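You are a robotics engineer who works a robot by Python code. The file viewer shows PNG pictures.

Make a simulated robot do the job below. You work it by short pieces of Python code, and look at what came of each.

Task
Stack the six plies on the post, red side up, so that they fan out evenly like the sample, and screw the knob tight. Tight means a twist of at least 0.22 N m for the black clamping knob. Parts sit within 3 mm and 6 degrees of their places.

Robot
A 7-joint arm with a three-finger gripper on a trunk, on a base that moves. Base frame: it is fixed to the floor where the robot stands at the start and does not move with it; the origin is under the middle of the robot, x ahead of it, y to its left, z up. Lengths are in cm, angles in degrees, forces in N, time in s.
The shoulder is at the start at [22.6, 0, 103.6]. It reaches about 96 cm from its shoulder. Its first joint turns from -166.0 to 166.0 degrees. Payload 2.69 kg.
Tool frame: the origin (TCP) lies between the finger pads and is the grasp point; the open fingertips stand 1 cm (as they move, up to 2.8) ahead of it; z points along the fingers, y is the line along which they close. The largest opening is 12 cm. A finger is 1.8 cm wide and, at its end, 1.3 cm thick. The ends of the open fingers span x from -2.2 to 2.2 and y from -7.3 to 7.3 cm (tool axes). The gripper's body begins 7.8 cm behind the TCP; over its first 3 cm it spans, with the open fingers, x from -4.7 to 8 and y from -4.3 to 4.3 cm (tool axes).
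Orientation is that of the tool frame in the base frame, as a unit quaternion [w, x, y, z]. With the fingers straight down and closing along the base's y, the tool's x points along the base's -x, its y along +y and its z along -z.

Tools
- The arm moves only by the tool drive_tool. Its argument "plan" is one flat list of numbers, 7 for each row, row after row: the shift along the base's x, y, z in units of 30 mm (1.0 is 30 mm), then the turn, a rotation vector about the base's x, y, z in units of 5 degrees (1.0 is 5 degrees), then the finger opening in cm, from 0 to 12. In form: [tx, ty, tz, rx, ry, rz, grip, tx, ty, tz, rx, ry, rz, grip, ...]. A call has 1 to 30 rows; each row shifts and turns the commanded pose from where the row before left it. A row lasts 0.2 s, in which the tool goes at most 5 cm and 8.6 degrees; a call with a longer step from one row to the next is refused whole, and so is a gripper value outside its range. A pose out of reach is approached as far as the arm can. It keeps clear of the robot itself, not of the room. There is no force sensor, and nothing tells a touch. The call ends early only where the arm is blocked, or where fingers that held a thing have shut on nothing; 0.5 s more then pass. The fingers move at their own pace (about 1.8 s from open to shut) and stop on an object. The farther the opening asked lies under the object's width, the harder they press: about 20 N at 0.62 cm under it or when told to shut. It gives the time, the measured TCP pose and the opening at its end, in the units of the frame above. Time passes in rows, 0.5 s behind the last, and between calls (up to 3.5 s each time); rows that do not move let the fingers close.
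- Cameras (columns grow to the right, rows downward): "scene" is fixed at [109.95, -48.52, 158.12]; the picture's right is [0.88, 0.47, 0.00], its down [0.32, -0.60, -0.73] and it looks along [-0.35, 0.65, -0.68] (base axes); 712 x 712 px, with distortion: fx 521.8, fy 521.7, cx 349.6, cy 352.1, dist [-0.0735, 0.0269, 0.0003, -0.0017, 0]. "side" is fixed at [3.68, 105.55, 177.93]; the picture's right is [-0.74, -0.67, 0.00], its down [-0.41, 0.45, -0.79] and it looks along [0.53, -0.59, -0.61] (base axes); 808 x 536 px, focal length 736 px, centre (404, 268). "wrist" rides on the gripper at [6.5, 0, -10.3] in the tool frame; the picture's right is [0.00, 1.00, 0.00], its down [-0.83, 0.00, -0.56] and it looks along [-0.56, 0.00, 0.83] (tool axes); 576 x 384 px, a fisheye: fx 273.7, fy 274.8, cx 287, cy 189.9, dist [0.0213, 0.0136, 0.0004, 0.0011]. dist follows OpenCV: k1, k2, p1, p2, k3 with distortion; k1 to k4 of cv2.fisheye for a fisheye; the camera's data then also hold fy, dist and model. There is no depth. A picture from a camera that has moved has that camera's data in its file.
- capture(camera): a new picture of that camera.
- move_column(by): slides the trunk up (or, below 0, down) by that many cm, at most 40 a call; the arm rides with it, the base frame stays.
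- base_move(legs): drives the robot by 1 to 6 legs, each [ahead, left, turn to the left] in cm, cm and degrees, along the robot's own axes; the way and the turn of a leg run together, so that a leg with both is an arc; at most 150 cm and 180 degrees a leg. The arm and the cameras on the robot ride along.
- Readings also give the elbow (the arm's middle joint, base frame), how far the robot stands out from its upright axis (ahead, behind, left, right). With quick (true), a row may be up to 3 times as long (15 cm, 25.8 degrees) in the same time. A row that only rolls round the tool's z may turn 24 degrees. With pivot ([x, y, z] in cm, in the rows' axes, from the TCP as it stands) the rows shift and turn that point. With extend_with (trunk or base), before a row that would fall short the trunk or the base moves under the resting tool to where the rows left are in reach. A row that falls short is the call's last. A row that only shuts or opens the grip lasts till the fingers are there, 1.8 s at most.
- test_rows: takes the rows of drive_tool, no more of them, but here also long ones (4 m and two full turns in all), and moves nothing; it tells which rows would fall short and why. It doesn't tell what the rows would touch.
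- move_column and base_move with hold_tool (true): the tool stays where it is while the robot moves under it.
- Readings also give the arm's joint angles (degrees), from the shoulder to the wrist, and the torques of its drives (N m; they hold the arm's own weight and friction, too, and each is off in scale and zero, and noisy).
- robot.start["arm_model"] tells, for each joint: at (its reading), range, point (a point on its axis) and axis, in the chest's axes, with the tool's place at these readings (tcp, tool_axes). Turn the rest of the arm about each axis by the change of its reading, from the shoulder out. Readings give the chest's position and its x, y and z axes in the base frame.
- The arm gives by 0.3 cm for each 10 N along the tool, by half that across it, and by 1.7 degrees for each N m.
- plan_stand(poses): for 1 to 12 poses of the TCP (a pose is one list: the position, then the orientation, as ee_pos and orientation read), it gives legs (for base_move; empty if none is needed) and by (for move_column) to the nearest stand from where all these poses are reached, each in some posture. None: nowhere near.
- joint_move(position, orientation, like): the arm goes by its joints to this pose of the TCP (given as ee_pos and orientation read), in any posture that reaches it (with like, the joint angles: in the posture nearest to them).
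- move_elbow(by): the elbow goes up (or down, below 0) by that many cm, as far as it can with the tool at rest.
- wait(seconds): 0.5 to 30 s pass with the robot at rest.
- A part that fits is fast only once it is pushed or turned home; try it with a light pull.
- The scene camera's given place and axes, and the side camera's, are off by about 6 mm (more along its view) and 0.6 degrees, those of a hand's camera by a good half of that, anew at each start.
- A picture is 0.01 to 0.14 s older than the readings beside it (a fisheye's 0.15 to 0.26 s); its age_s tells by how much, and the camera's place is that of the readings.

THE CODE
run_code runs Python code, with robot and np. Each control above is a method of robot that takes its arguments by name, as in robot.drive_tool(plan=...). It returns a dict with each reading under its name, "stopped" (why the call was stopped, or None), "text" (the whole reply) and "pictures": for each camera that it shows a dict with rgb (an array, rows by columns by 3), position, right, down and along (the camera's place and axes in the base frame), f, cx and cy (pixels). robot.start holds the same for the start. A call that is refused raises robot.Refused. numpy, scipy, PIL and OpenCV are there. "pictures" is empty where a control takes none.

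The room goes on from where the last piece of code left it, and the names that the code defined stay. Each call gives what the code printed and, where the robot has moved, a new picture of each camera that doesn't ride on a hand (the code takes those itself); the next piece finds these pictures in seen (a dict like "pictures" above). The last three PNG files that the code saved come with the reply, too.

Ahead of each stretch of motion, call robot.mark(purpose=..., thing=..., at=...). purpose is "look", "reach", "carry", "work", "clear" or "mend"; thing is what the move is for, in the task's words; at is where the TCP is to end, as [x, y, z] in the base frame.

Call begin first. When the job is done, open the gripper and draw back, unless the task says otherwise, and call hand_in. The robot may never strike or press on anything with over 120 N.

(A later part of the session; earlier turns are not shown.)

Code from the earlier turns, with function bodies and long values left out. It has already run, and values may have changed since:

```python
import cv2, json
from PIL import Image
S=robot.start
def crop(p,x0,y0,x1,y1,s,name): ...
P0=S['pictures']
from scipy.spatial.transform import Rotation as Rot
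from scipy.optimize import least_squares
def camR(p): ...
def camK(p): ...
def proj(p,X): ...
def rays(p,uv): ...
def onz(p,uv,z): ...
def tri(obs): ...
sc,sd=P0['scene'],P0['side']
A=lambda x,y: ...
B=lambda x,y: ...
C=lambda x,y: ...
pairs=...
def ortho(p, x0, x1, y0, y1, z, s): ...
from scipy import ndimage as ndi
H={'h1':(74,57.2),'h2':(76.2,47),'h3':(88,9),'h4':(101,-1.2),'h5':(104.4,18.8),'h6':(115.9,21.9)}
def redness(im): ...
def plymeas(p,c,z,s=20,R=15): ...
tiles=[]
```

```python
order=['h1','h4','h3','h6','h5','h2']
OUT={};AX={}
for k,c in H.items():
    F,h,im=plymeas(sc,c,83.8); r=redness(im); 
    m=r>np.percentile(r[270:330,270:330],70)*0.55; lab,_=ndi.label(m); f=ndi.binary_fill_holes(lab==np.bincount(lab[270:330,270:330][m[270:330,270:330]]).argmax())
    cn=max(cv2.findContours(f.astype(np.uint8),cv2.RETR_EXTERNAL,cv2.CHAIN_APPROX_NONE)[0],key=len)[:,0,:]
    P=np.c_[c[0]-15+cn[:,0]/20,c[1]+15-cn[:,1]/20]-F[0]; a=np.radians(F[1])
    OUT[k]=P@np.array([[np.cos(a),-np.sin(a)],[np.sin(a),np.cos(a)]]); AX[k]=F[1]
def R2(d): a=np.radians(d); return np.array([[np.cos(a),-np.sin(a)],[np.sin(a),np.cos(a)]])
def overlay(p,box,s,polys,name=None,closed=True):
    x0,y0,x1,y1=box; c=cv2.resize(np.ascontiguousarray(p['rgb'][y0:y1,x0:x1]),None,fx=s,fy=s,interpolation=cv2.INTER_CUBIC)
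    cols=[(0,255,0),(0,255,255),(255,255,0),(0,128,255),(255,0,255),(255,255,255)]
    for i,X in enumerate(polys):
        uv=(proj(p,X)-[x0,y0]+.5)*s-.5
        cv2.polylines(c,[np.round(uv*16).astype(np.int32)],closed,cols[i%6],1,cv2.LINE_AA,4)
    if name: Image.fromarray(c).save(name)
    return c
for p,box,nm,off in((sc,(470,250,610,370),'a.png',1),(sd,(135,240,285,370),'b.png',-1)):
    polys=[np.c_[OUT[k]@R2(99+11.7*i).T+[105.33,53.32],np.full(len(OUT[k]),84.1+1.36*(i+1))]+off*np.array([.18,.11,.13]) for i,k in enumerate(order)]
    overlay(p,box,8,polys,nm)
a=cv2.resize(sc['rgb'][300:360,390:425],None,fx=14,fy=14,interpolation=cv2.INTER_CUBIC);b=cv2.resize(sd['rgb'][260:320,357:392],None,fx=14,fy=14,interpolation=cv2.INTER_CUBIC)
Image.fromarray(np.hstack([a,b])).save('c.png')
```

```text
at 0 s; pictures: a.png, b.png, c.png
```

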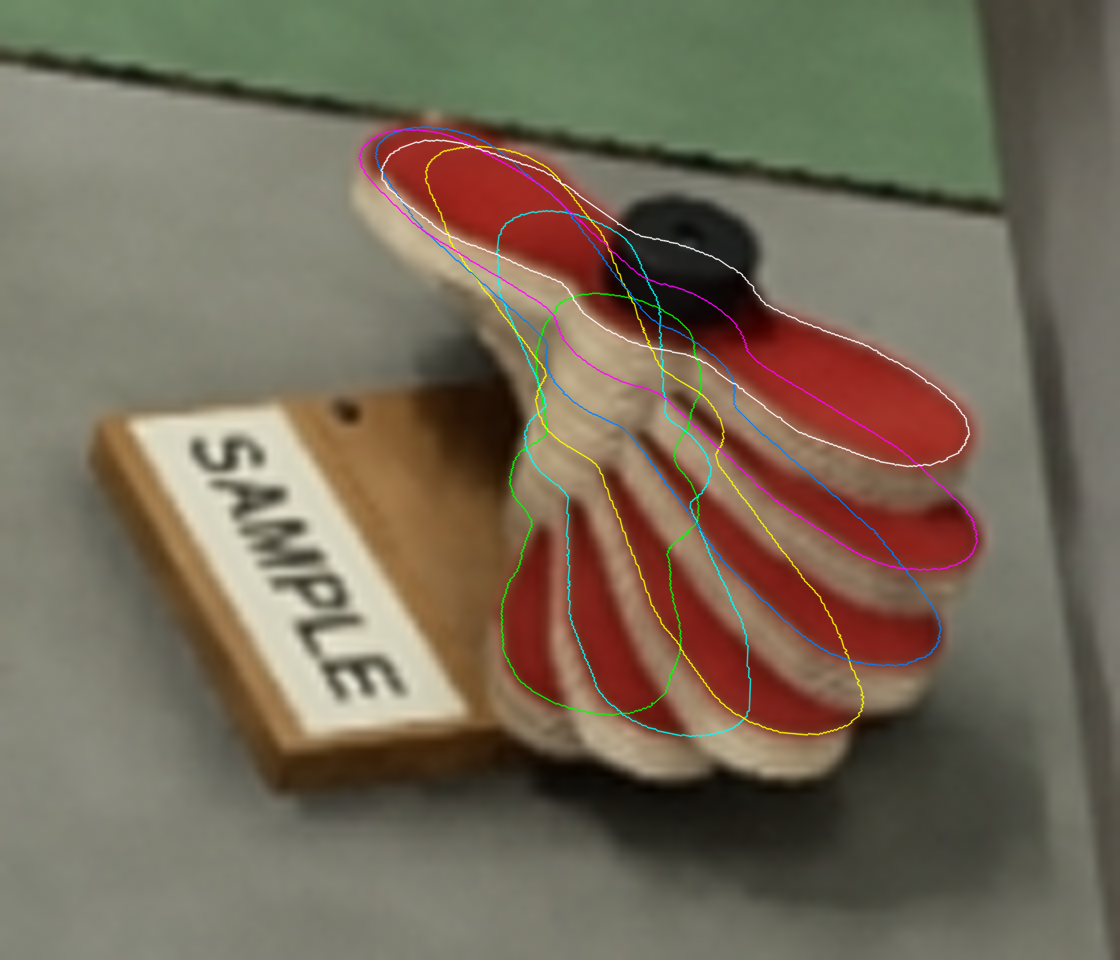

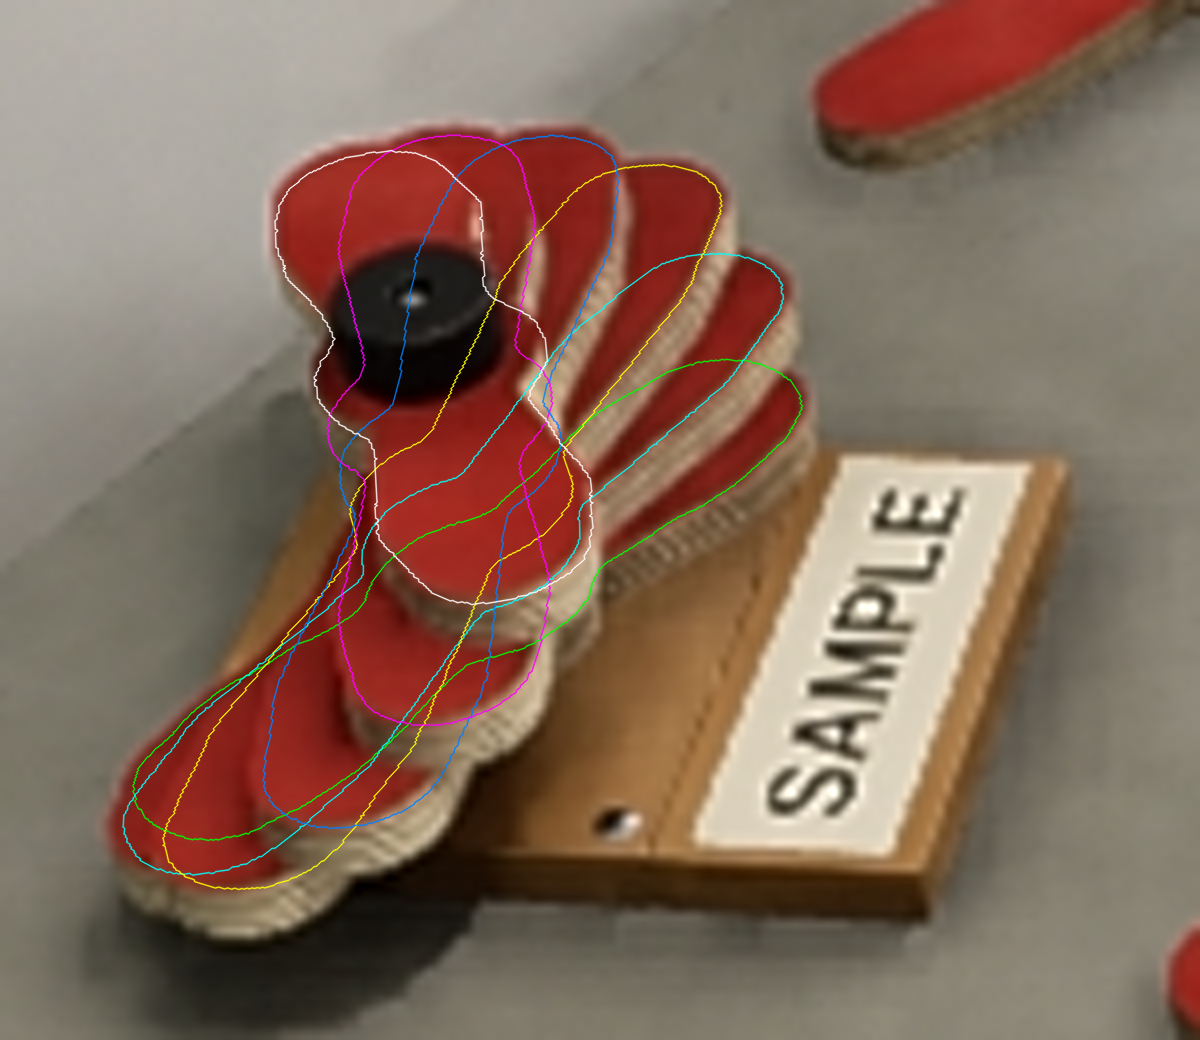

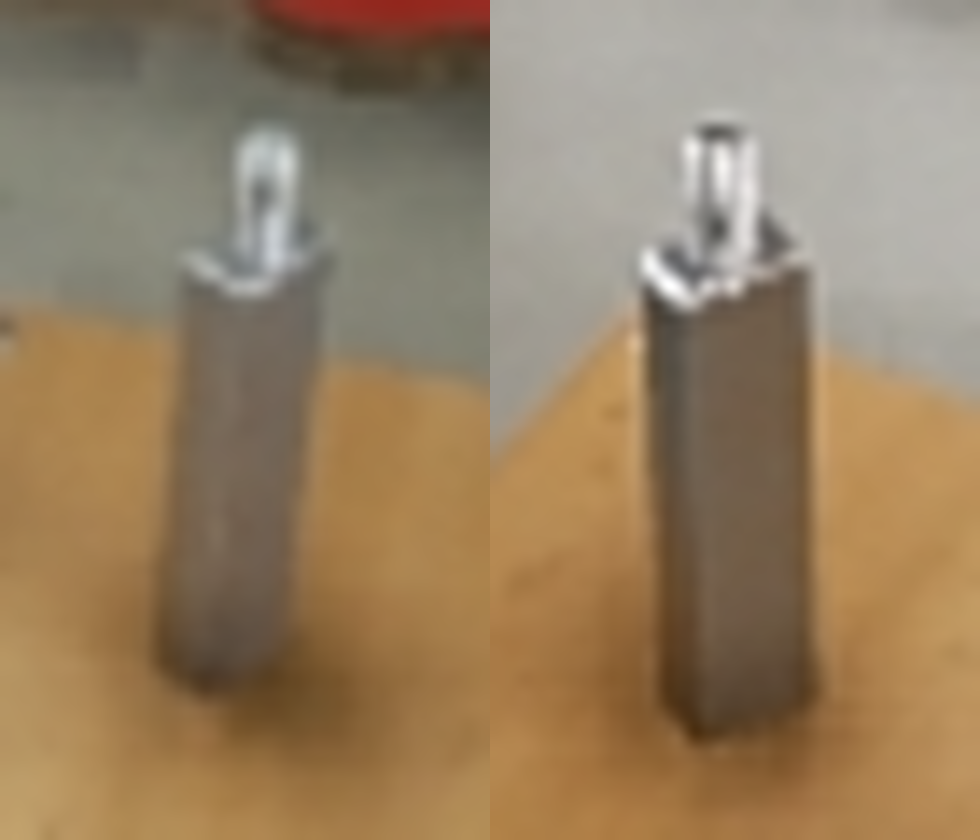

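```python
print(onz(sc,[(127,547),(189,478),(134,452),(75,510)],2).round(1))
print('table legs',onz(sd,[(480,466),(521,461)],0).round(1))
def Rpsi(psi):
    a=np.radians(psi); x=np.array([np.cos(a),np.sin(a),0]); z=np.array([0,0,-1.]); return np.c_[x,np.cross(z,x),z]
def quat(R): q=Rot.from_matrix(R).as_quat(); return [q[3],q[0],q[1],q[2]]
def Rq(q): return Rot.from_quat([q[1],q[2],q[3],q[0]]).as_matrix()
poses=[[74,57.2,85.4,207],[101,-1.2,85.4,191],[88,9,85.4,192],[115.9,21.9,85.4,268],[104.4,18.8,85.4,284],[76.2,47,85.4,10],[117.7,1.2,85.5,230],[117.7,1.2,100,230],[81.5,28.5,101,255],[81.5,28.5,87,255]]
r=robot.plan_stand(poses=[[float(v) for v in p[:3]+quat(Rpsi(p[3]))] for p in poses]); print(r['text'])
```

```text
[[ 11.1 -13.9   2. ]
 [ 11.4  15.8   2. ]
 [-14.1  14.6   2. ]
 [-14.2 -12.9   2. ]]
table legs [[ 78.8 -10.8   0. ]
 [ 70.9 -20.4   0. ]]
legs: [[37.5, 7.5, 0.0]]
by: 0.0
at 0 s; pictures: scene, side
```

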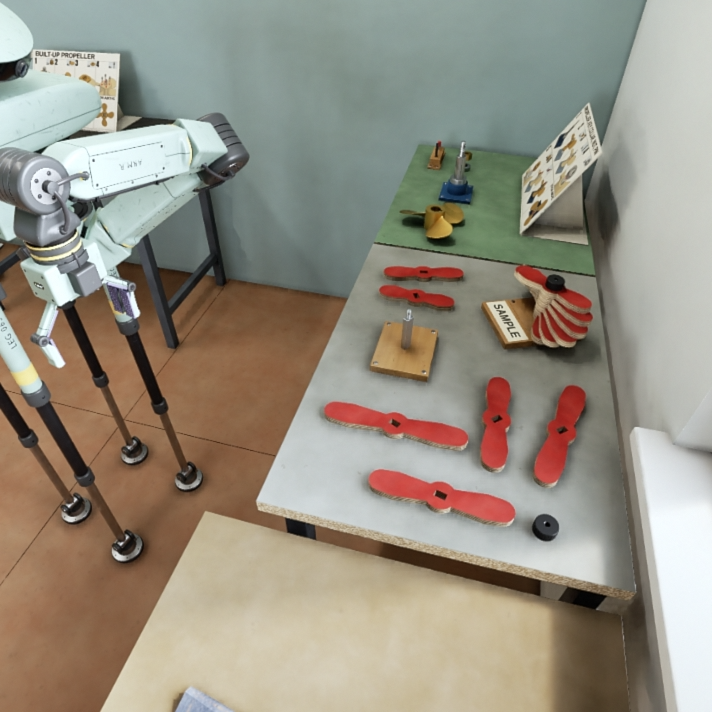

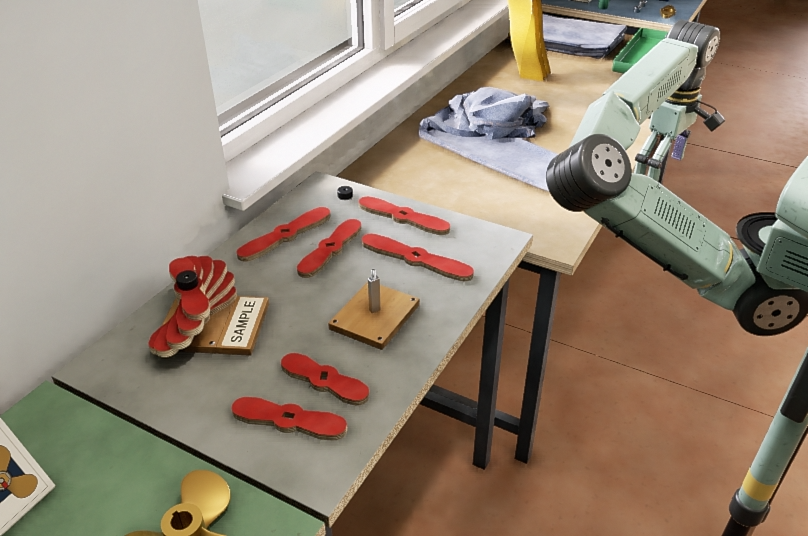

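```python
AM=S['arm_model']; q0=np.array(AM['at']); RG=np.array(AM['range'])
def fk(q):
    R=np.eye(3);t=np.zeros(3);pts=[]
    for i in range(7):
        ax=np.array(AM['axis'][i]);ax=ax/np.linalg.norm(ax);p=np.array(AM['point'][i]); pts.append(R@p+t)
        Ri=Rot.from_rotvec(ax*np.radians(q[i]-q0[i])).as_matrix()
        t=R@(p-Ri@p)+t; R=R@Ri
    return R@np.array(AM['tcp'])+t,R@np.array(AM['tool_axes']).T,np.array(pts)
def ik(p,R,qs,ez=12):
    def f(q):
        a,b,pts=fk(q); return np.r_[a-p,Rot.from_matrix(b@R.T).as_rotvec()*50,0.02*(pts[3,2]-ez),0.001*(q-qs)]
    s=least_squares(f,np.clip(qs,RG[:,0]+.1,RG[:,1]-.1),bounds=(RG[:,0],RG[:,1])); return s.x,np.linalg.norm(s.fun[:6])
for st in([32,17],[33,22]):
    ch=np.array([12.59+st[0],st[1],103.65]); print(st)
    for p in poses+[[81.5,28.5,101,315],[81.5,28.5,95.5,300]]:
        q,e=ik(np.array(p[:3])-ch,Rpsi(p[3]),np.r_[q0[:6],40]); print(p,q.round(0),round(e,2),(fk(q)[2][3]+ch).round(0))
# window sill and wall
print(tri([(sc,(634,428)),(sd,(243,201))]))
print(onz(sc,[(636,590),(596,277)],82.4))
```

```text
[32, 17]
[74, 57.2, 85.4, 207] [-122.  110.   95.  114.   74.   78.  163.] 0.0 [ 40.  48. 115.]
[101, -1.2, 85.4, 191] [-30. 110.  98. 103.  72.  78.  99.] 0.0 [ 86.  31. 115.]
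[88, 9, 85.4, 192] [-55. 109.  88. 134.  75.  78.  91.] 0.0 [ 77.  43. 116.]
[115.9, 21.9, 85.4, 268] [-39. 111. 110.  74.  64.  77.  64.] 0.0 [ 83.  36. 115.]
[104.4, 18.8, 85.4, 284] [-53. 110.  98. 103.  72.  78.  29.] 0.0 [ 78.  42. 116.]
[76.2, 47, 85.4, 10] [-120.  110.   90.  129.   75.   78.  -17.] 0.0 [ 41.  48. 116.]
[117.7, 1.2, 85.5, 230] [-13. 111. 117.  62.  59.  78.  90.] 0.0 [ 89.  22. 115.]
[117.7, 1.2, 100, 230] [-13. 109.  91.  51.  74. 101.  90.] 0.0 [ 89.  21. 116.]
[81.5, 28.5, 101, 255] [-95. 106.  58. 132.  56. 101.  60.] 0.0 [ 55.  51. 116.]
[81.5, 28.5, 87, 255] [-97. 109.  82. 142.  72.  80.  60.] 0.0 [ 54.  51. 116.]
[81.5, 28.5, 101, 315] [-95. 107.  58. 132.  56. 101.   0.] 0.0 [ 55.  51. 116.]
[81.5, 28.5, 95.5, 300] [-97. 107.  66. 137.  61.  93.  16.] 0.0 [ 53.  51. 116.]
[33, 22]
[74, 57.2, 85.4, 207] [-125.  109.   92.  124.   75.   78.  156.] 0.0 [ 39.  52. 115.]
[101, -1.2, 85.4, 191] [-23. 110.  99. 101.  72.  78.  95.] 0.0 [ 88.  32. 115.]
[88, 9, 85.4, 192] [-46. 109.  89. 133.  75.  78.  83.] 0.0 [ 82.  44. 116.]
[115.9, 21.9, 85.4, 268] [-36. 111. 109.  78.  65.  77.  57.] 0.0 [ 85.  40. 115.]
[104.4, 18.8, 85.4, 284] [-49. 110.  98. 105.  72.  78.  23.] 0.0 [ 81.  45. 116.]
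[76.2, 47, 85.4, 10] [-121.  109.   87.  137.   75.   78.  -25.] 0.0 [ 41.  53. 116.]
[117.7, 1.2, 85.5, 230] [ -8. 111. 118.  61.  58.  78.  86.] 0.0 [ 90.  24. 115.]
[117.7, 1.2, 100, 230] [ -7. 109.  92.  49.  74. 101.  87.] 0.0 [ 90.  23. 116.]
[81.5, 28.5, 101, 255] [-88. 106.  55. 135.  53. 101.  49.] 0.0 [ 60.  56. 116.]
[81.5, 28.5, 87, 255] [-91. 108.  80. 146.  72.  80.  49.] 0.0 [ 59.  56. 116.]
[81.5, 28.5, 101, 315] [-88. 106.  55. 135.  53. 101. -11.] 0.0 [ 60.  56. 116.]
[81.5, 28.5, 95.5, 300] [-91. 107.  64. 141.  59.  92.   5.] 0.0 [ 58.  56. 116.]
(array([126.98702991,  24.30654987,  87.96614346]), [array([0.13, 0.08, 0.11]), array([-0.13, -0.08, -0.11])])
[[132.56035168  -1.82003434  82.4       ]
 [113.98427288  78.77079153  82.4       ]]
at 0 s; pictures: none, as the robot has not moved
```

```python
robot.mark(purpose="reach",thing="first ply",at=[80.2,0.3,108.9])
r=robot.base_move(legs=[[30.7,17,0]]); print(r['text'])
W=[]  # wrist shots
def shot(tag):
    r=robot.capture(camera='wrist'); p=r['pictures']['wrist']; p['tag']=tag; p['r']={k:v for k,v in r.items() if k!='pictures'}; W.append(p); return p
last=r
p=shot('afterbase'); print(p['r']['text']); print({a:b for a,b in p.items() if a not in('rgb','r')})
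crop(p,0,0,576,384,2,'w.png')
```

```text
clock: 2.6
ee_pos: [80.53, 0.4, 108.85]
orientation: [0.0, 0.001, 1.0, 0.001]
gripper_width: 11.99
joint angles: [-42.4, 120.1, 55.8, 118.7, 46.7, 100.7, 89.9]
joint torques: [-0.82, 13.23, -5.62, -8.64, -0.12, -0.03, 0.03]
elbow: [77.94, 35.22, 123.48]
trunk travel left (down, up): [-61.3, 0.0]
robot x, y, heading: [30.9, 16.85, -0.0]
stands out: [55.7, 30.6, 30.6, 30.6]
chest position: [43.85, 17.21, 103.61]
chest axes: [[1.0, -0.0015, -0.0002], [0.0015, 1.0, 0.0], [0.0002, 0.0, 1.0]]
taken
{'position': array([ 74.12,   0.53, 119.24]), 'right': array([-0.0026,  1.    ,  0.0013]), 'down': array([0.8312, 0.0015, 0.556 ]), 'along': array([ 0.556 ,  0.0025, -0.8312]), 'f': 273.7, 'cx': 287.0, 'cy': 189.9, 'fy': 274.8, 'dist': array([0.0213, 0.0136, 0.0004, 0.0011]), 'model': 'fisheye', 'age_s': 0.211, 'tag': 'afterbase'}
at 3 s; pictures: scene, side, w.png
```

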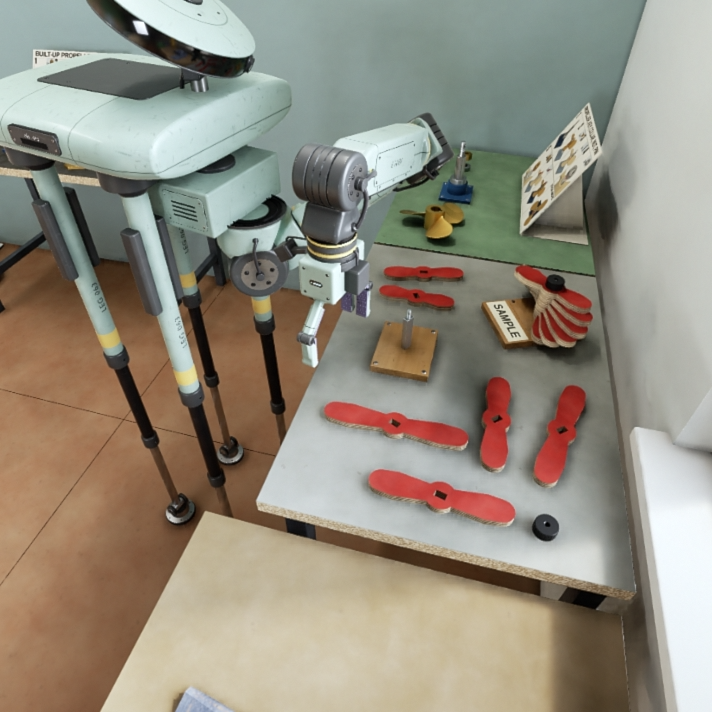

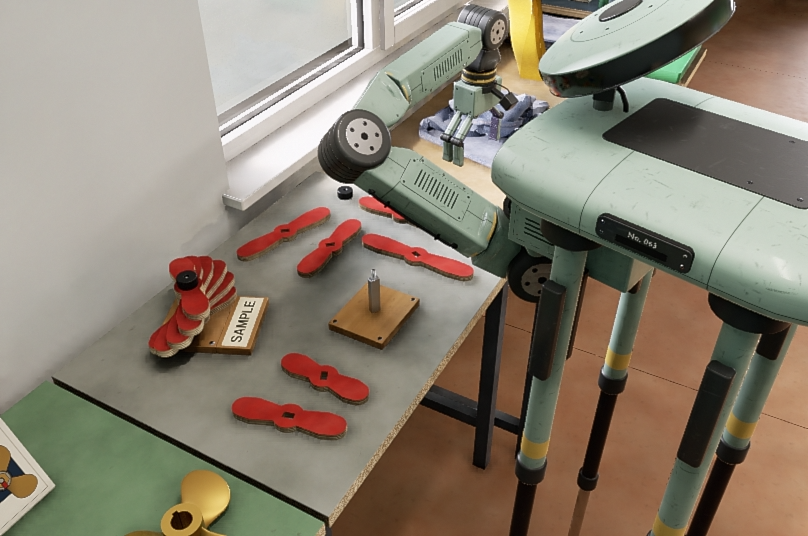

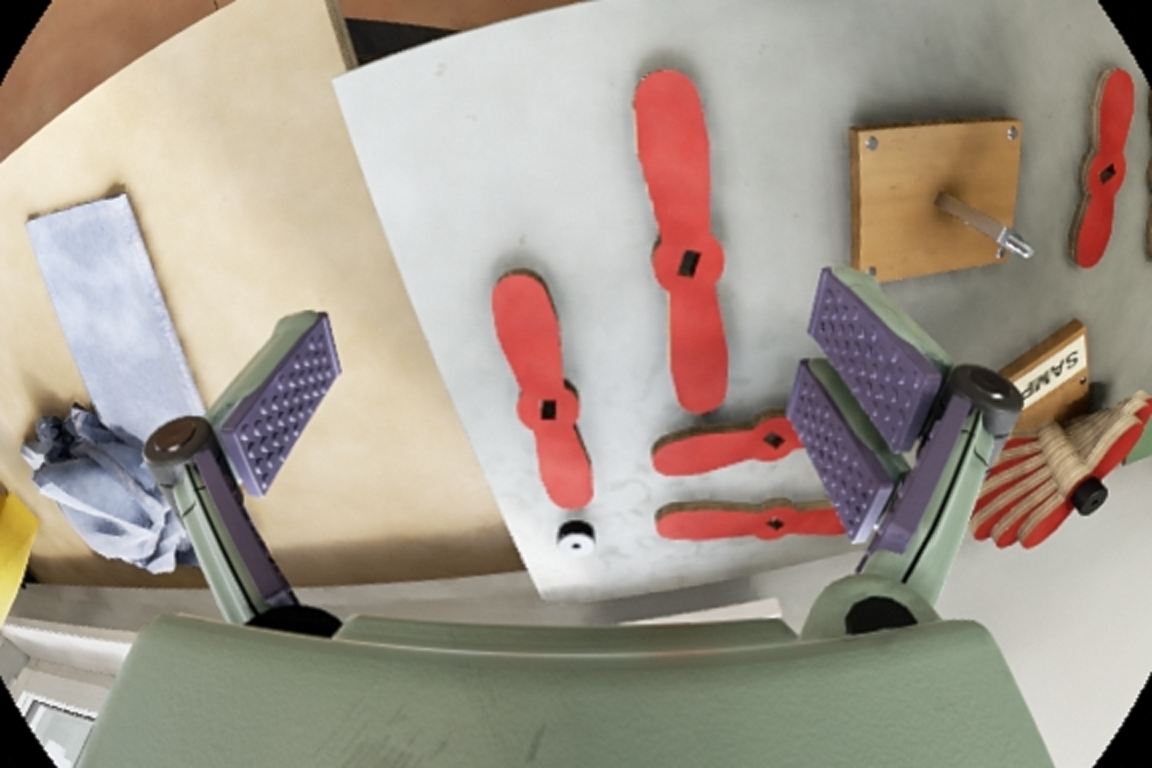

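```python
for i in range(2):
    r=robot.capture(camera='wrist'); p=r['pictures']['wrist']; print({a:b for a,b in p.items() if a in('position','right','down','age_s')}, [k for k in r])
print(np.abs(p['rgb'].astype(float)-W[0]['rgb']).mean())
def rows_to(p0,psi0,p1,psi1,g0,g1,n):
    s=(1-np.cos(np.linspace(0,np.pi,n+1)))/2; d=np.diff(s); out=[]
    for i in range(n): out+=list((np.array(p1)-p0)*d[i]/3)+[0,0,(psi1-psi0)*d[i]/5,g0+(g1-g0)*s[i+1]]
    return [float(v) for v in out]
pl=rows_to(np.array([80.6,.5,108.9]),180,[80.5,27,100],193,12,9,9)+rows_to(np.array([80.5,27,100]),193,[74,57.2,92],207,9,8,10)+rows_to(np.array([74,57.2,92]),207,[74,57.2,85.4],207,8,8,3)
print(robot.test_rows(plan=pl))
w=W[0]
a=ortho(w,65,125,-10,55,83.8,18); Image.fromarray(a).save('a.png')
for k in('h3','h4','h2'):
    F,h,im=plymeas(w,H[k],83.8)
    print(k,F[0].round(2),'ax %.1f L %.2f W %.2f'%F[1:4],'| slot',h[0].round(2),'%.1f'%h[1],h[4].round(2),'rel %.1f'%((h[1]-F[1]+90)%180-90))
crop(w,60,110,540,320,3,'b.png')
```

```text
{'position': array([ 74.12,   0.53, 119.24]), 'right': array([-0.0026,  1.    ,  0.0013]), 'down': array([0.8312, 0.0015, 0.556 ]), 'age_s': 0.211} ['stopped', 'text', 'taken', 'pictures']
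{'position': array([ 74.12,   0.53, 119.24]), 'right': array([-0.0026,  1.    ,  0.0013]), 'down': array([0.8312, 0.0015, 0.556 ]), 'age_s': 0.211} ['stopped', 'text', 'taken', 'pictures']
1.9182189187885803
{'stopped': None, 'text': 'every row is in reach', 'every row is in reach': '', 'pictures': {}}
h3 [87.91  8.58] ax 11.7 L 26.51 W 5.05 | slot [88.01  8.58] 168.6 [1.08 1.83] rel -23.1
h4 [100.52  -1.51] ax 10.8 L 23.72 W 5.01 | slot [100.66  -1.5 ] 178.1 [1.13 1.74] rel -12.7
h2 [76.53 46.05] ax 9.8 L 17.81 W 5.17 | slot [76.58 46.08] 125.7 [1.02 1.69] rel -64.1
at 3 s; pictures: scene, side, a.png, b.png
```

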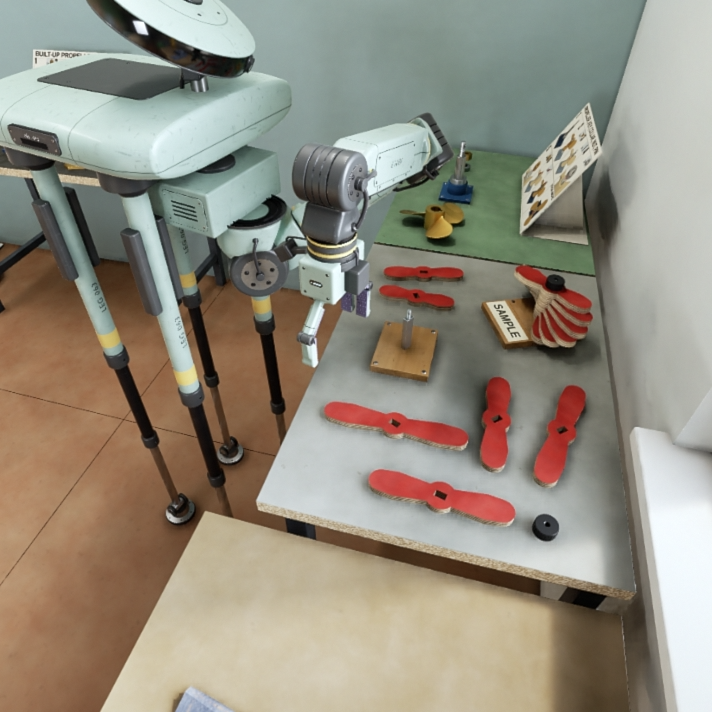

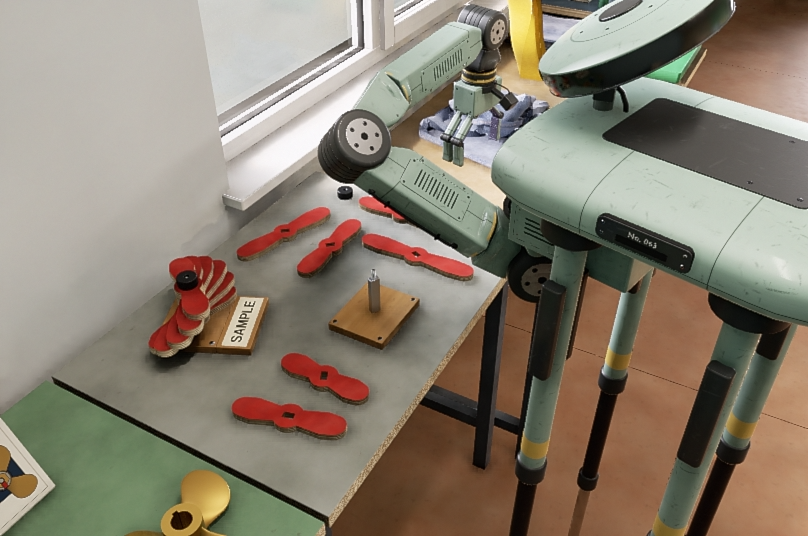

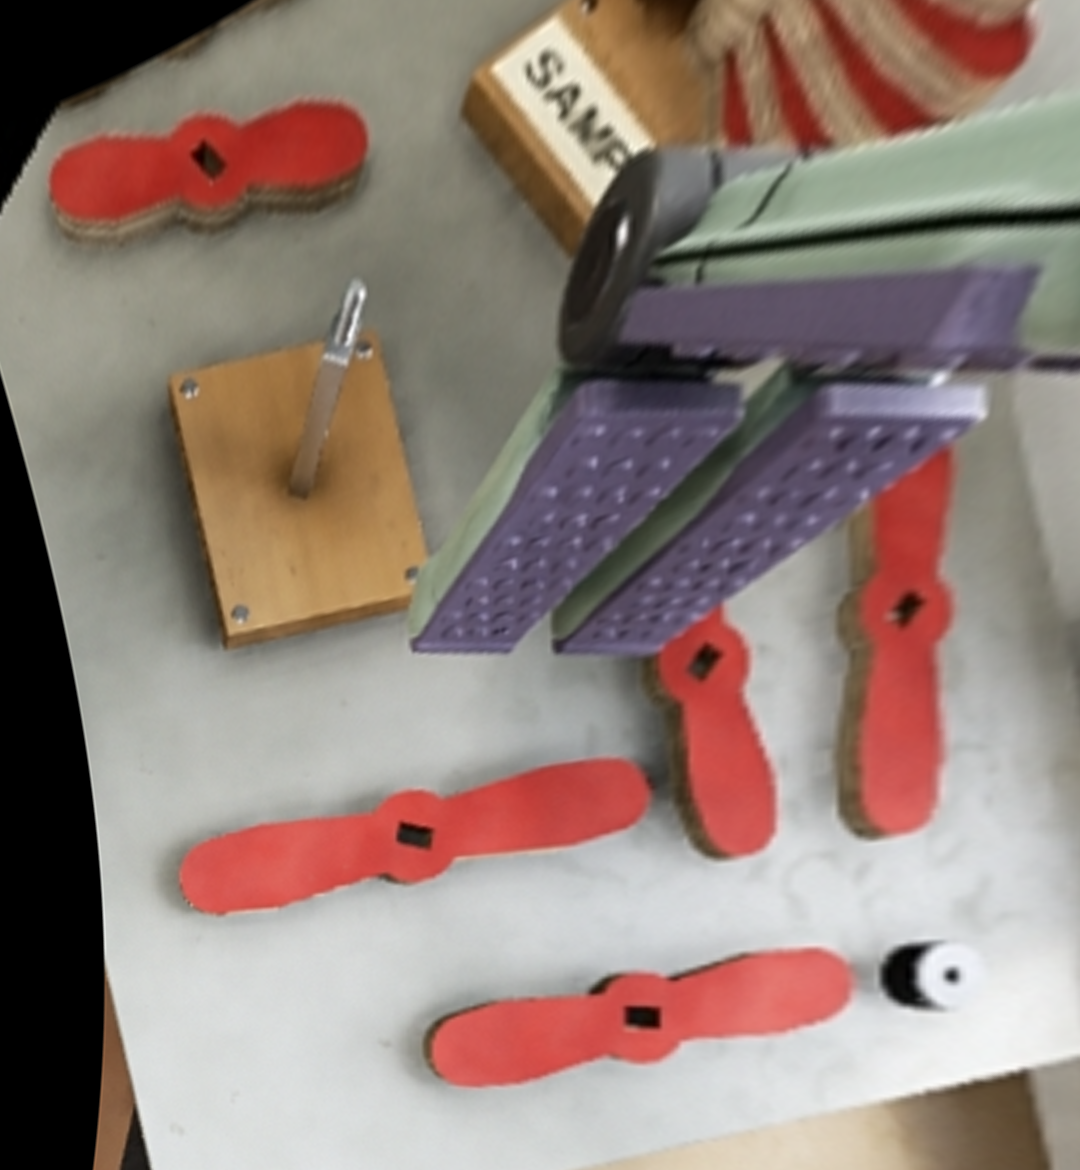

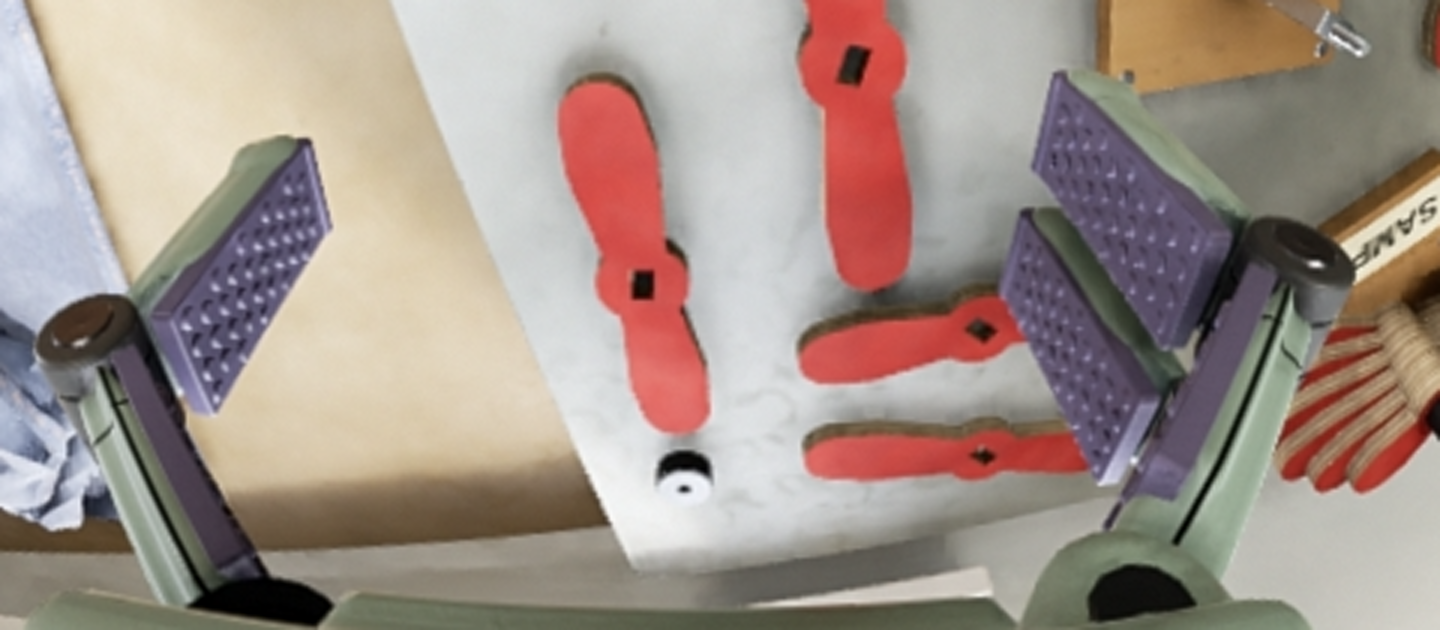

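```python
Rm0=camR({'right':[0,1,0],'down':[-.83,0,-.56],'along':[-.56,0,.83]})
def toolcam(p,t=(6.5,0,-10.3),R=None):
    R=Rm0 if R is None else R
    q=dict(p); q['position']=np.array(t,float); q['right'],q['down'],q['along']=R; return q
Fp=np.array([[.9,-6,1],[-.9,-6,1],[2.2,6,1],[.4,6,1],[-.4,6,1],[-2.2,6,1]])
Fu=(np.array([(310,142),(331,228),(1057,74),(1032,168),(1021,211),(1002,289)])+.5)/3-.5+[60,110]
Rg=camR(W[0])@Rq(last['orientation']); print(Rg.round(4))
s=least_squares(lambda t:(proj(toolcam(w,t,Rg),Fp)-Fu).ravel(),[6.5,0,-10.3]); print(s.x,s.fun.round(1))
LOG=[]
cmd={'p':np.array([80.62,0.48,108.9]),'psi':180.05,'g':12.}
def psi_of(R): return np.degrees(np.arctan2(R[1,0],R[0,0]))%360
def send(P,PS,G,show=True,**kw):
    plan=[];p=cmd['p'];ps=cmd['psi']
    for a,b,g in zip(P,PS,G):
        plan+=list((np.array(a)-p)/3)+[0,0,(b-ps)/5,g]; p=np.array(a,float);ps=b
    r=robot.drive_tool(plan=[float(v) for v in plan],**kw)
    cmd.update(p=p,psi=ps,g=G[-1]); global last; last=r
    LOG.append((dict(cmd),{k:v for k,v in r.items() if k!='pictures'}))
    if show:
        R=Rq(r['orientation']); f=np.array(r['chest axes']).T@fk(r['joint angles'])[0]+r['chest position']
        print('stopped',r['stopped'],'t',r['clock'],'cmd',p.round(2),round(ps,1),'ee',r['ee_pos'],'psi %.1f'%psi_of(R),'tilt',np.degrees(R[:2,2]).round(2),'g',r['gripper_width'],'fk',f.round(2))
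        print('   q',r['joint angles'],'tau',r['joint torques'],'elbow',r['elbow'],'chest',r['chest position'])
    return r
def path(wps,v=3.6,w=7.5,nmin=2):
    # wps: list of (pos,psi,grip); smooth curve through them, eased at both ends
    from scipy.interpolate import PchipInterpolator
    Q=np.array([list(cmd['p'])+[cmd['psi'],cmd['g']]]+[list(a)+[b,c] for a,b,c in wps],float)
    seg=np.maximum(np.maximum(np.linalg.norm(np.diff(Q[:,:3],axis=0),axis=1)/v,abs(np.diff(Q[:,3]))/w),1e-3)
    T=np.r_[0,np.cumsum(seg)]; f=PchipInterpolator(T,Q)
    n=max(nmin,int(np.ceil(T[-1])))
    while True:
        k=np.arange(n); sp=np.minimum(1,np.minimum(k+1,n-k)/3.); s=np.cumsum(sp)/sp.sum()*T[-1]
        X=f(s); X[-1]=Q[-1]; D=np.diff(np.vstack([Q[0],X]),axis=0)
        if np.linalg.norm(D[:,:3],axis=1).max()<=v*1.1 and abs(D[:,3]).max()<=w*1.1: break
        n+=1
    return X
def go(wps,**kw):
    X=path(wps,**kw); return send(X[:,:3],X[:,3],np.clip(X[:,4],0,12))
def shot(tag,n=3):
    ims=[]
    for i in range(n):
        p=robot.capture(camera='wrist')['pictures']['wrist']; ims.append(p['rgb'].astype(float))
    p['rgb']=np.round(np.mean(ims,0)).astype(np.uint8)
    p['tag']=tag; p['r']={k:v for k,v in last.items() if k!='pictures'}; p['cmd']=dict(cmd); W.append(p); return p
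robot.mark(purpose="reach",thing="first ply",at=[74,56.8,85.5])
r=go([([83,27,100.5],193,8.5)])
print(r['text'], list(r['pictures']))
p=shot('post1'); print(p['position'],p['right'],p['down'])
crop(p,0,0,576,384,2,'w.png')
```

```text
[[ 4.600e-03  1.000e+00  7.000e-04]
 [-8.312e-01  4.200e-03 -5.560e-01]
 [-5.560e-01  2.000e-03  8.312e-01]]
[  6.56462988   0.11581522 -10.40680073] [ 0.1 -0.8  0.6  1.1 -0.7 -1.6  0.2  0.4  0.5 -0.4 -0.6  1.5]
stopped None t 5.1 cmd [ 83.   27.  100.5] 193.0 ee [83.07, 26.93, 100.55] psi 193.0 tilt [ 0.14 -0.21] g 8.62 fk [ 83.03  26.94 100.45]
   q [-88.2, 104.9, 59.6, 129.9, 58.4, 102.0, 117.9] tau [-0.31, 15.9, -5.82, -6.78, -0.2, 0.02, -0.02] elbow [57.9, 51.37, 114.49] chest [43.86, 17.23, 103.63]
clock: 5.1
ee_pos: [83.07, 26.93, 100.55]
orientation: [0.001, -0.113, 0.994, -0.002]
gripper_width: 8.62
joint angles: [-88.2, 104.9, 59.6, 129.9, 58.4, 102.0, 117.9]
joint torques: [-0.31, 15.9, -5.82, -6.78, -0.2, 0.02, -0.02]
elbow: [57.9, 51.37, 114.49]
joints allow a turn about the tool's z of: [60.0, -30.0]
trunk travel left (down, up): [-61.3, 0.0]
robot x, y, heading: [30.94, 16.87, -0.0]
stands out: [56.8, 30.6, 41.6, 30.6]
chest position: [43.86, 17.23, 103.63]
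chest axes: [[1.0, -0.0016, 0.0001], [0.0016, 1.0, 0.0], [-0.0001, 0.0, 1.0]] []
[ 76.71  25.46 110.77] [-0.2271  0.9739 -0.0045] [0.8083 0.1911 0.5568]
at 5 s; pictures: scene, side, w.png
```

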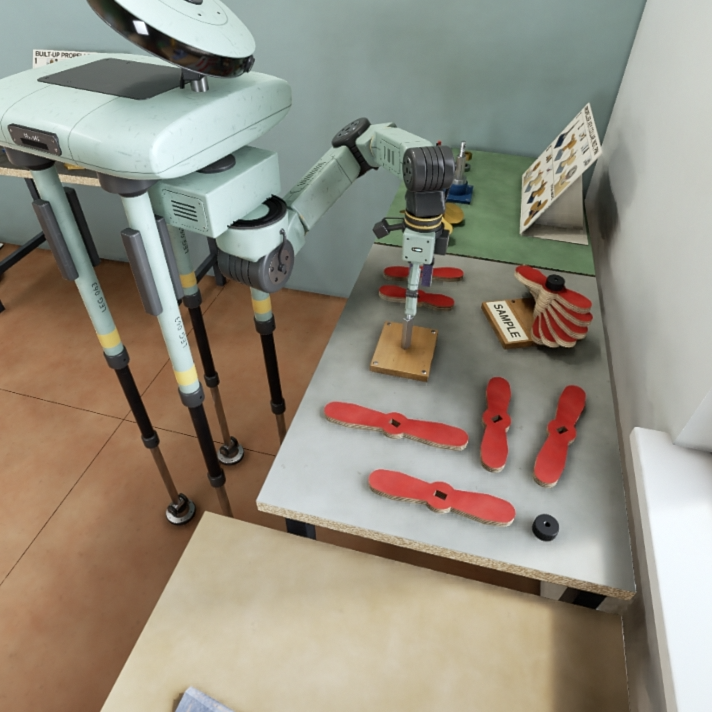

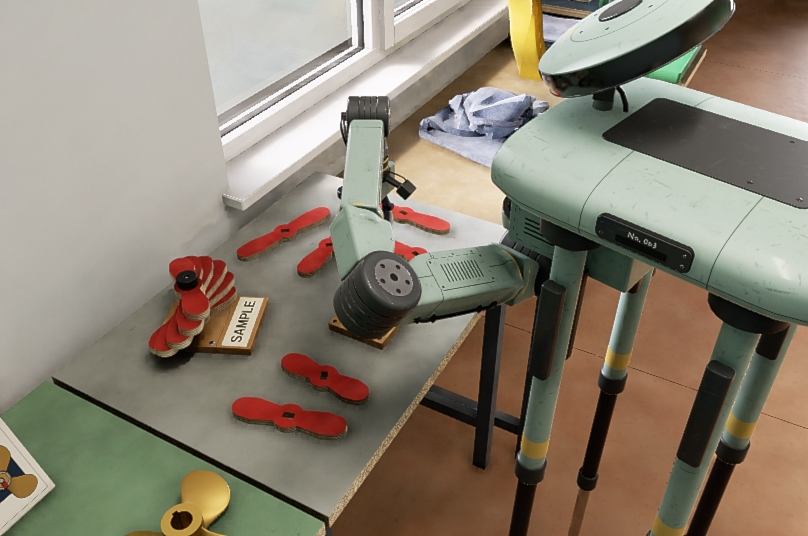

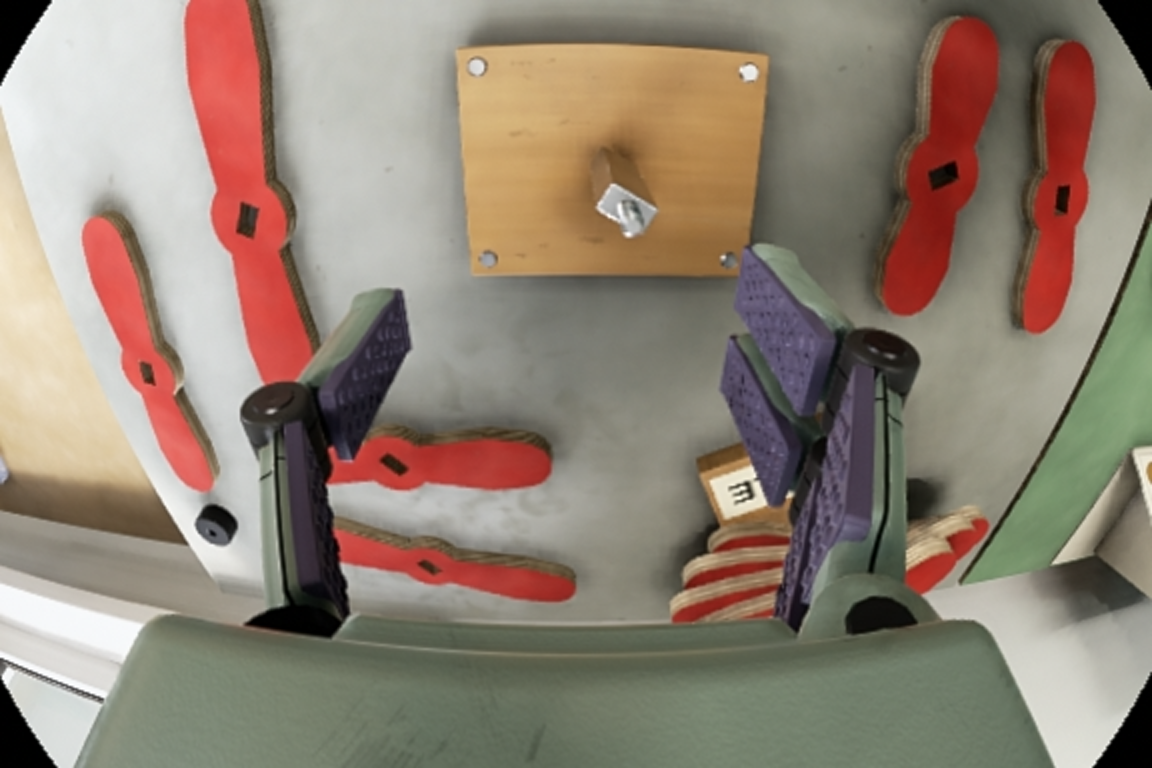

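```python
w0,w1=W[0],W[1]
D=lambda x,y:((x+.5)/2-.5,(y+.5)/2-.5)
pp={'sc1':(D(1013,133),D(749,72)),'sc3':(D(871,143),D(477,67)),'sc2':(D(1001,253),D(728,260)),'sc4':(D(871,272),D(488,259)),'h3':(D(689,263),D(247,219)),'h4':(D(548,409),D(148,373)),'h2':(D(1107,174),D(944,175)),'h5':(D(773,439),D(394,464)),'h6':(D(775,523),D(430,567)),'top':(D(1026,251),D(632,229)),'knob':(D(576,545),D(213,531))}
for k,(a,b) in pp.items():
    X,r=tri([(w0,a),(w1,b)]); print(k,X.round(2),r[0])
crop(w1,280,60,345,130,14,'a.png')
Image.fromarray(ortho(w1,79,84,25.5,30.5,91.5,160)).save('b.png')
crop(w0,455,85,530,140,14,'c.png')
```

```text
sc1 [75.41 33.5  83.87] [ 0.08 -0.01 -0.01]
sc3 [78.33 20.99 83.6 ] [ 0.02 -0.    0.  ]
sc2 [85.11 35.74 83.7 ] [ 0.13 -0.    0.04]
sc4 [88.03 23.24 83.57] [0.01 0.   0.  ]
h3 [88.2   8.73 83.28] [-0.01 -0.   -0.  ]
h4 [101.3   -1.52  83.11] [-0.11 -0.02 -0.08]
h2 [76.47 46.43 83.6 ] [ 0.16 -0.03 -0.02]
h5 [104.82  18.62  82.92] [-0.04 -0.01 -0.04]
h6 [116.61  21.83  82.74] [-0.05 -0.02 -0.07]
top [81.92 28.57 93.11] [ 0.02 -0.    0.01]
knob [118.4    0.86  83.37] [-0.05 -0.02 -0.06]
at 5 s; pictures: a.png, b.png, c.png
```

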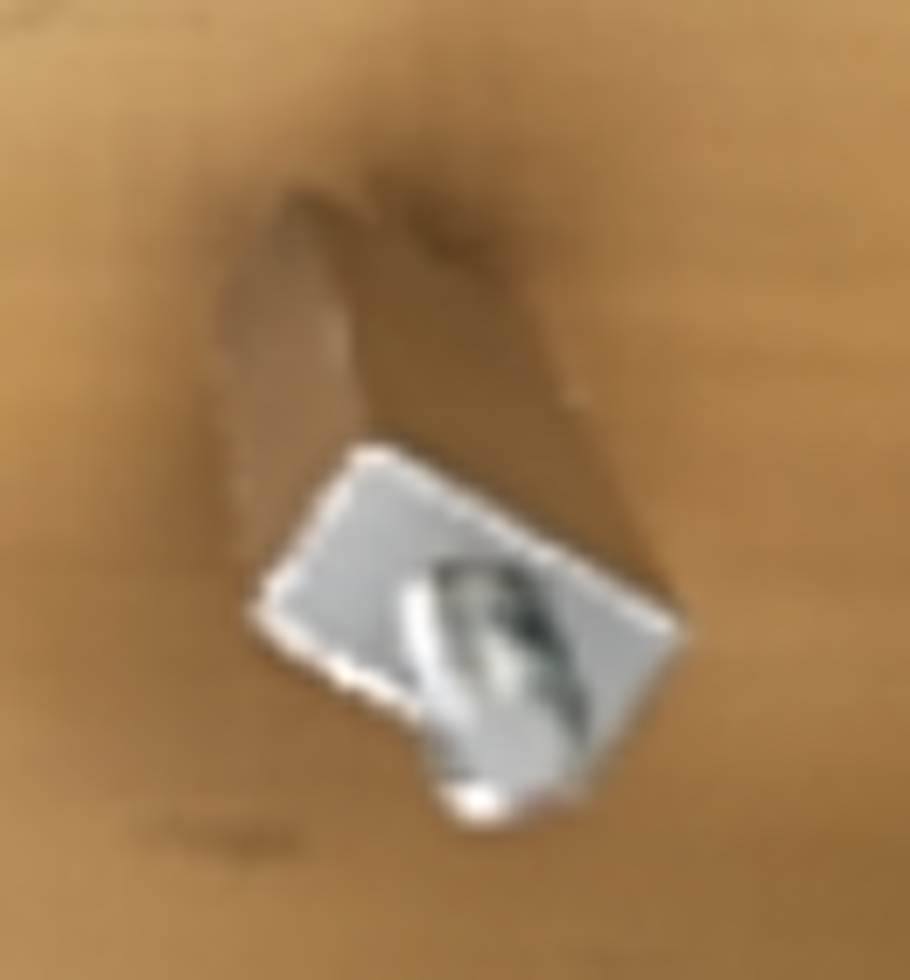

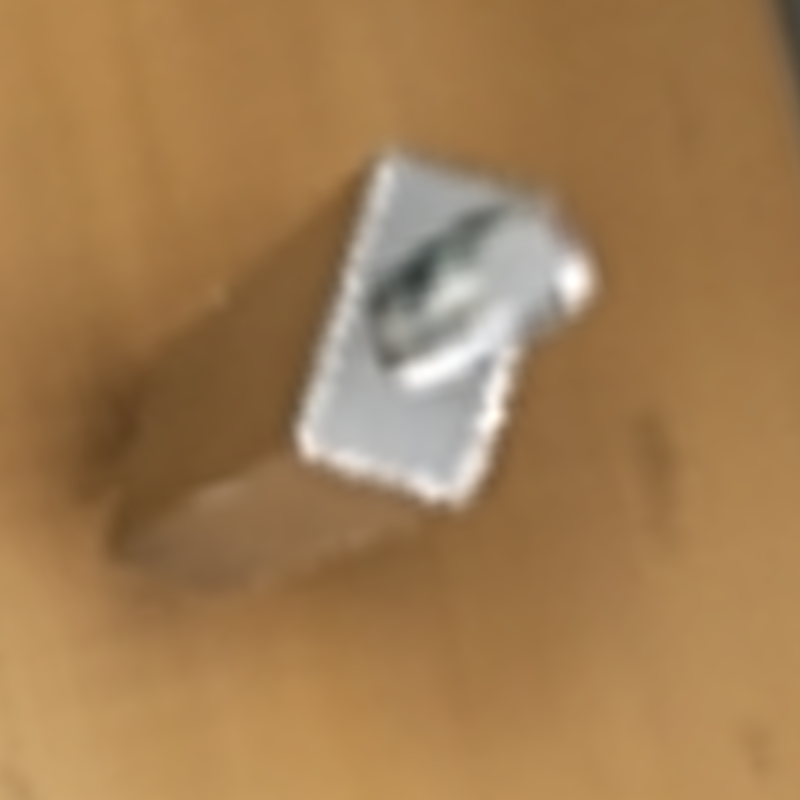

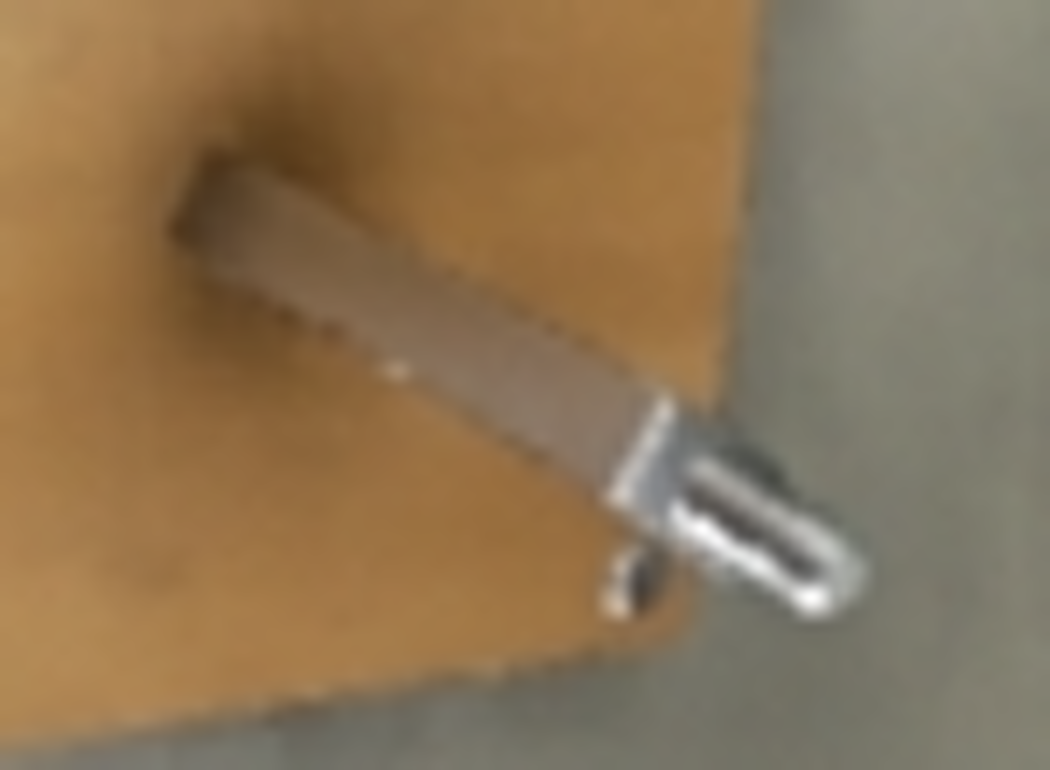

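```python
r=go([([79.5,42,99],200,8.0),([74.3,56.7,90.5],206.7,8.0)])
p=shot('h1hover'); print(p['position'],p['right'],p['down'])
crop(p,0,0,576,384,2,'w.png')
for w in W:
    r=w['r']; R=np.array(r['chest axes']).T@fk(r['joint angles'])[1]
    Rc=Rpsi(w['cmd']['psi'])
    print(w['tag'],'fk-cmd',np.degrees(Rot.from_matrix(R@Rc.T).as_rotvec()).round(2),'ee-cmd',np.degrees(Rot.from_matrix(Rq(r['orientation'])@Rc.T).as_rotvec()).round(2),'cam-cmd',np.degrees(Rot.from_matrix(camR(w).T@Rm0@Rc.T).as_rotvec()).round(2), 'campos in cmd tool',(Rc.T@(w['position']-w['cmd']['p'])).round(2))
```

```text
stopped None t 7.7 cmd [74.3 56.7 90.5] 206.7 ee [74.2, 56.64, 90.35] psi 206.5 tilt [ 0.03 -0.11] g 8.05 fk [74.28 56.56 90.44]
   q [-119.7, 96.4, 78.4, 113.0, 79.3, 98.2, 158.7] tau [-0.55, 20.35, -7.7, -3.1, 0.08, -0.1, 0.0] elbow [39.13, 50.12, 108.38] chest [43.87, 17.22, 103.57]
[ 68.55  53.62 100.78] [-0.4503  0.8929 -0.0009] [0.7435 0.3756 0.5533]
Traceback (most recent call last):
  File "code12", line 6, in <module>
    r=w['r']; R=np.array(r['chest axes']).T@fk(r['joint angles'])[1]
                         ~^^^^^^^^^^^^^^
KeyError: 'chest axes'
at 8 s; pictures: scene, side, w.png
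```

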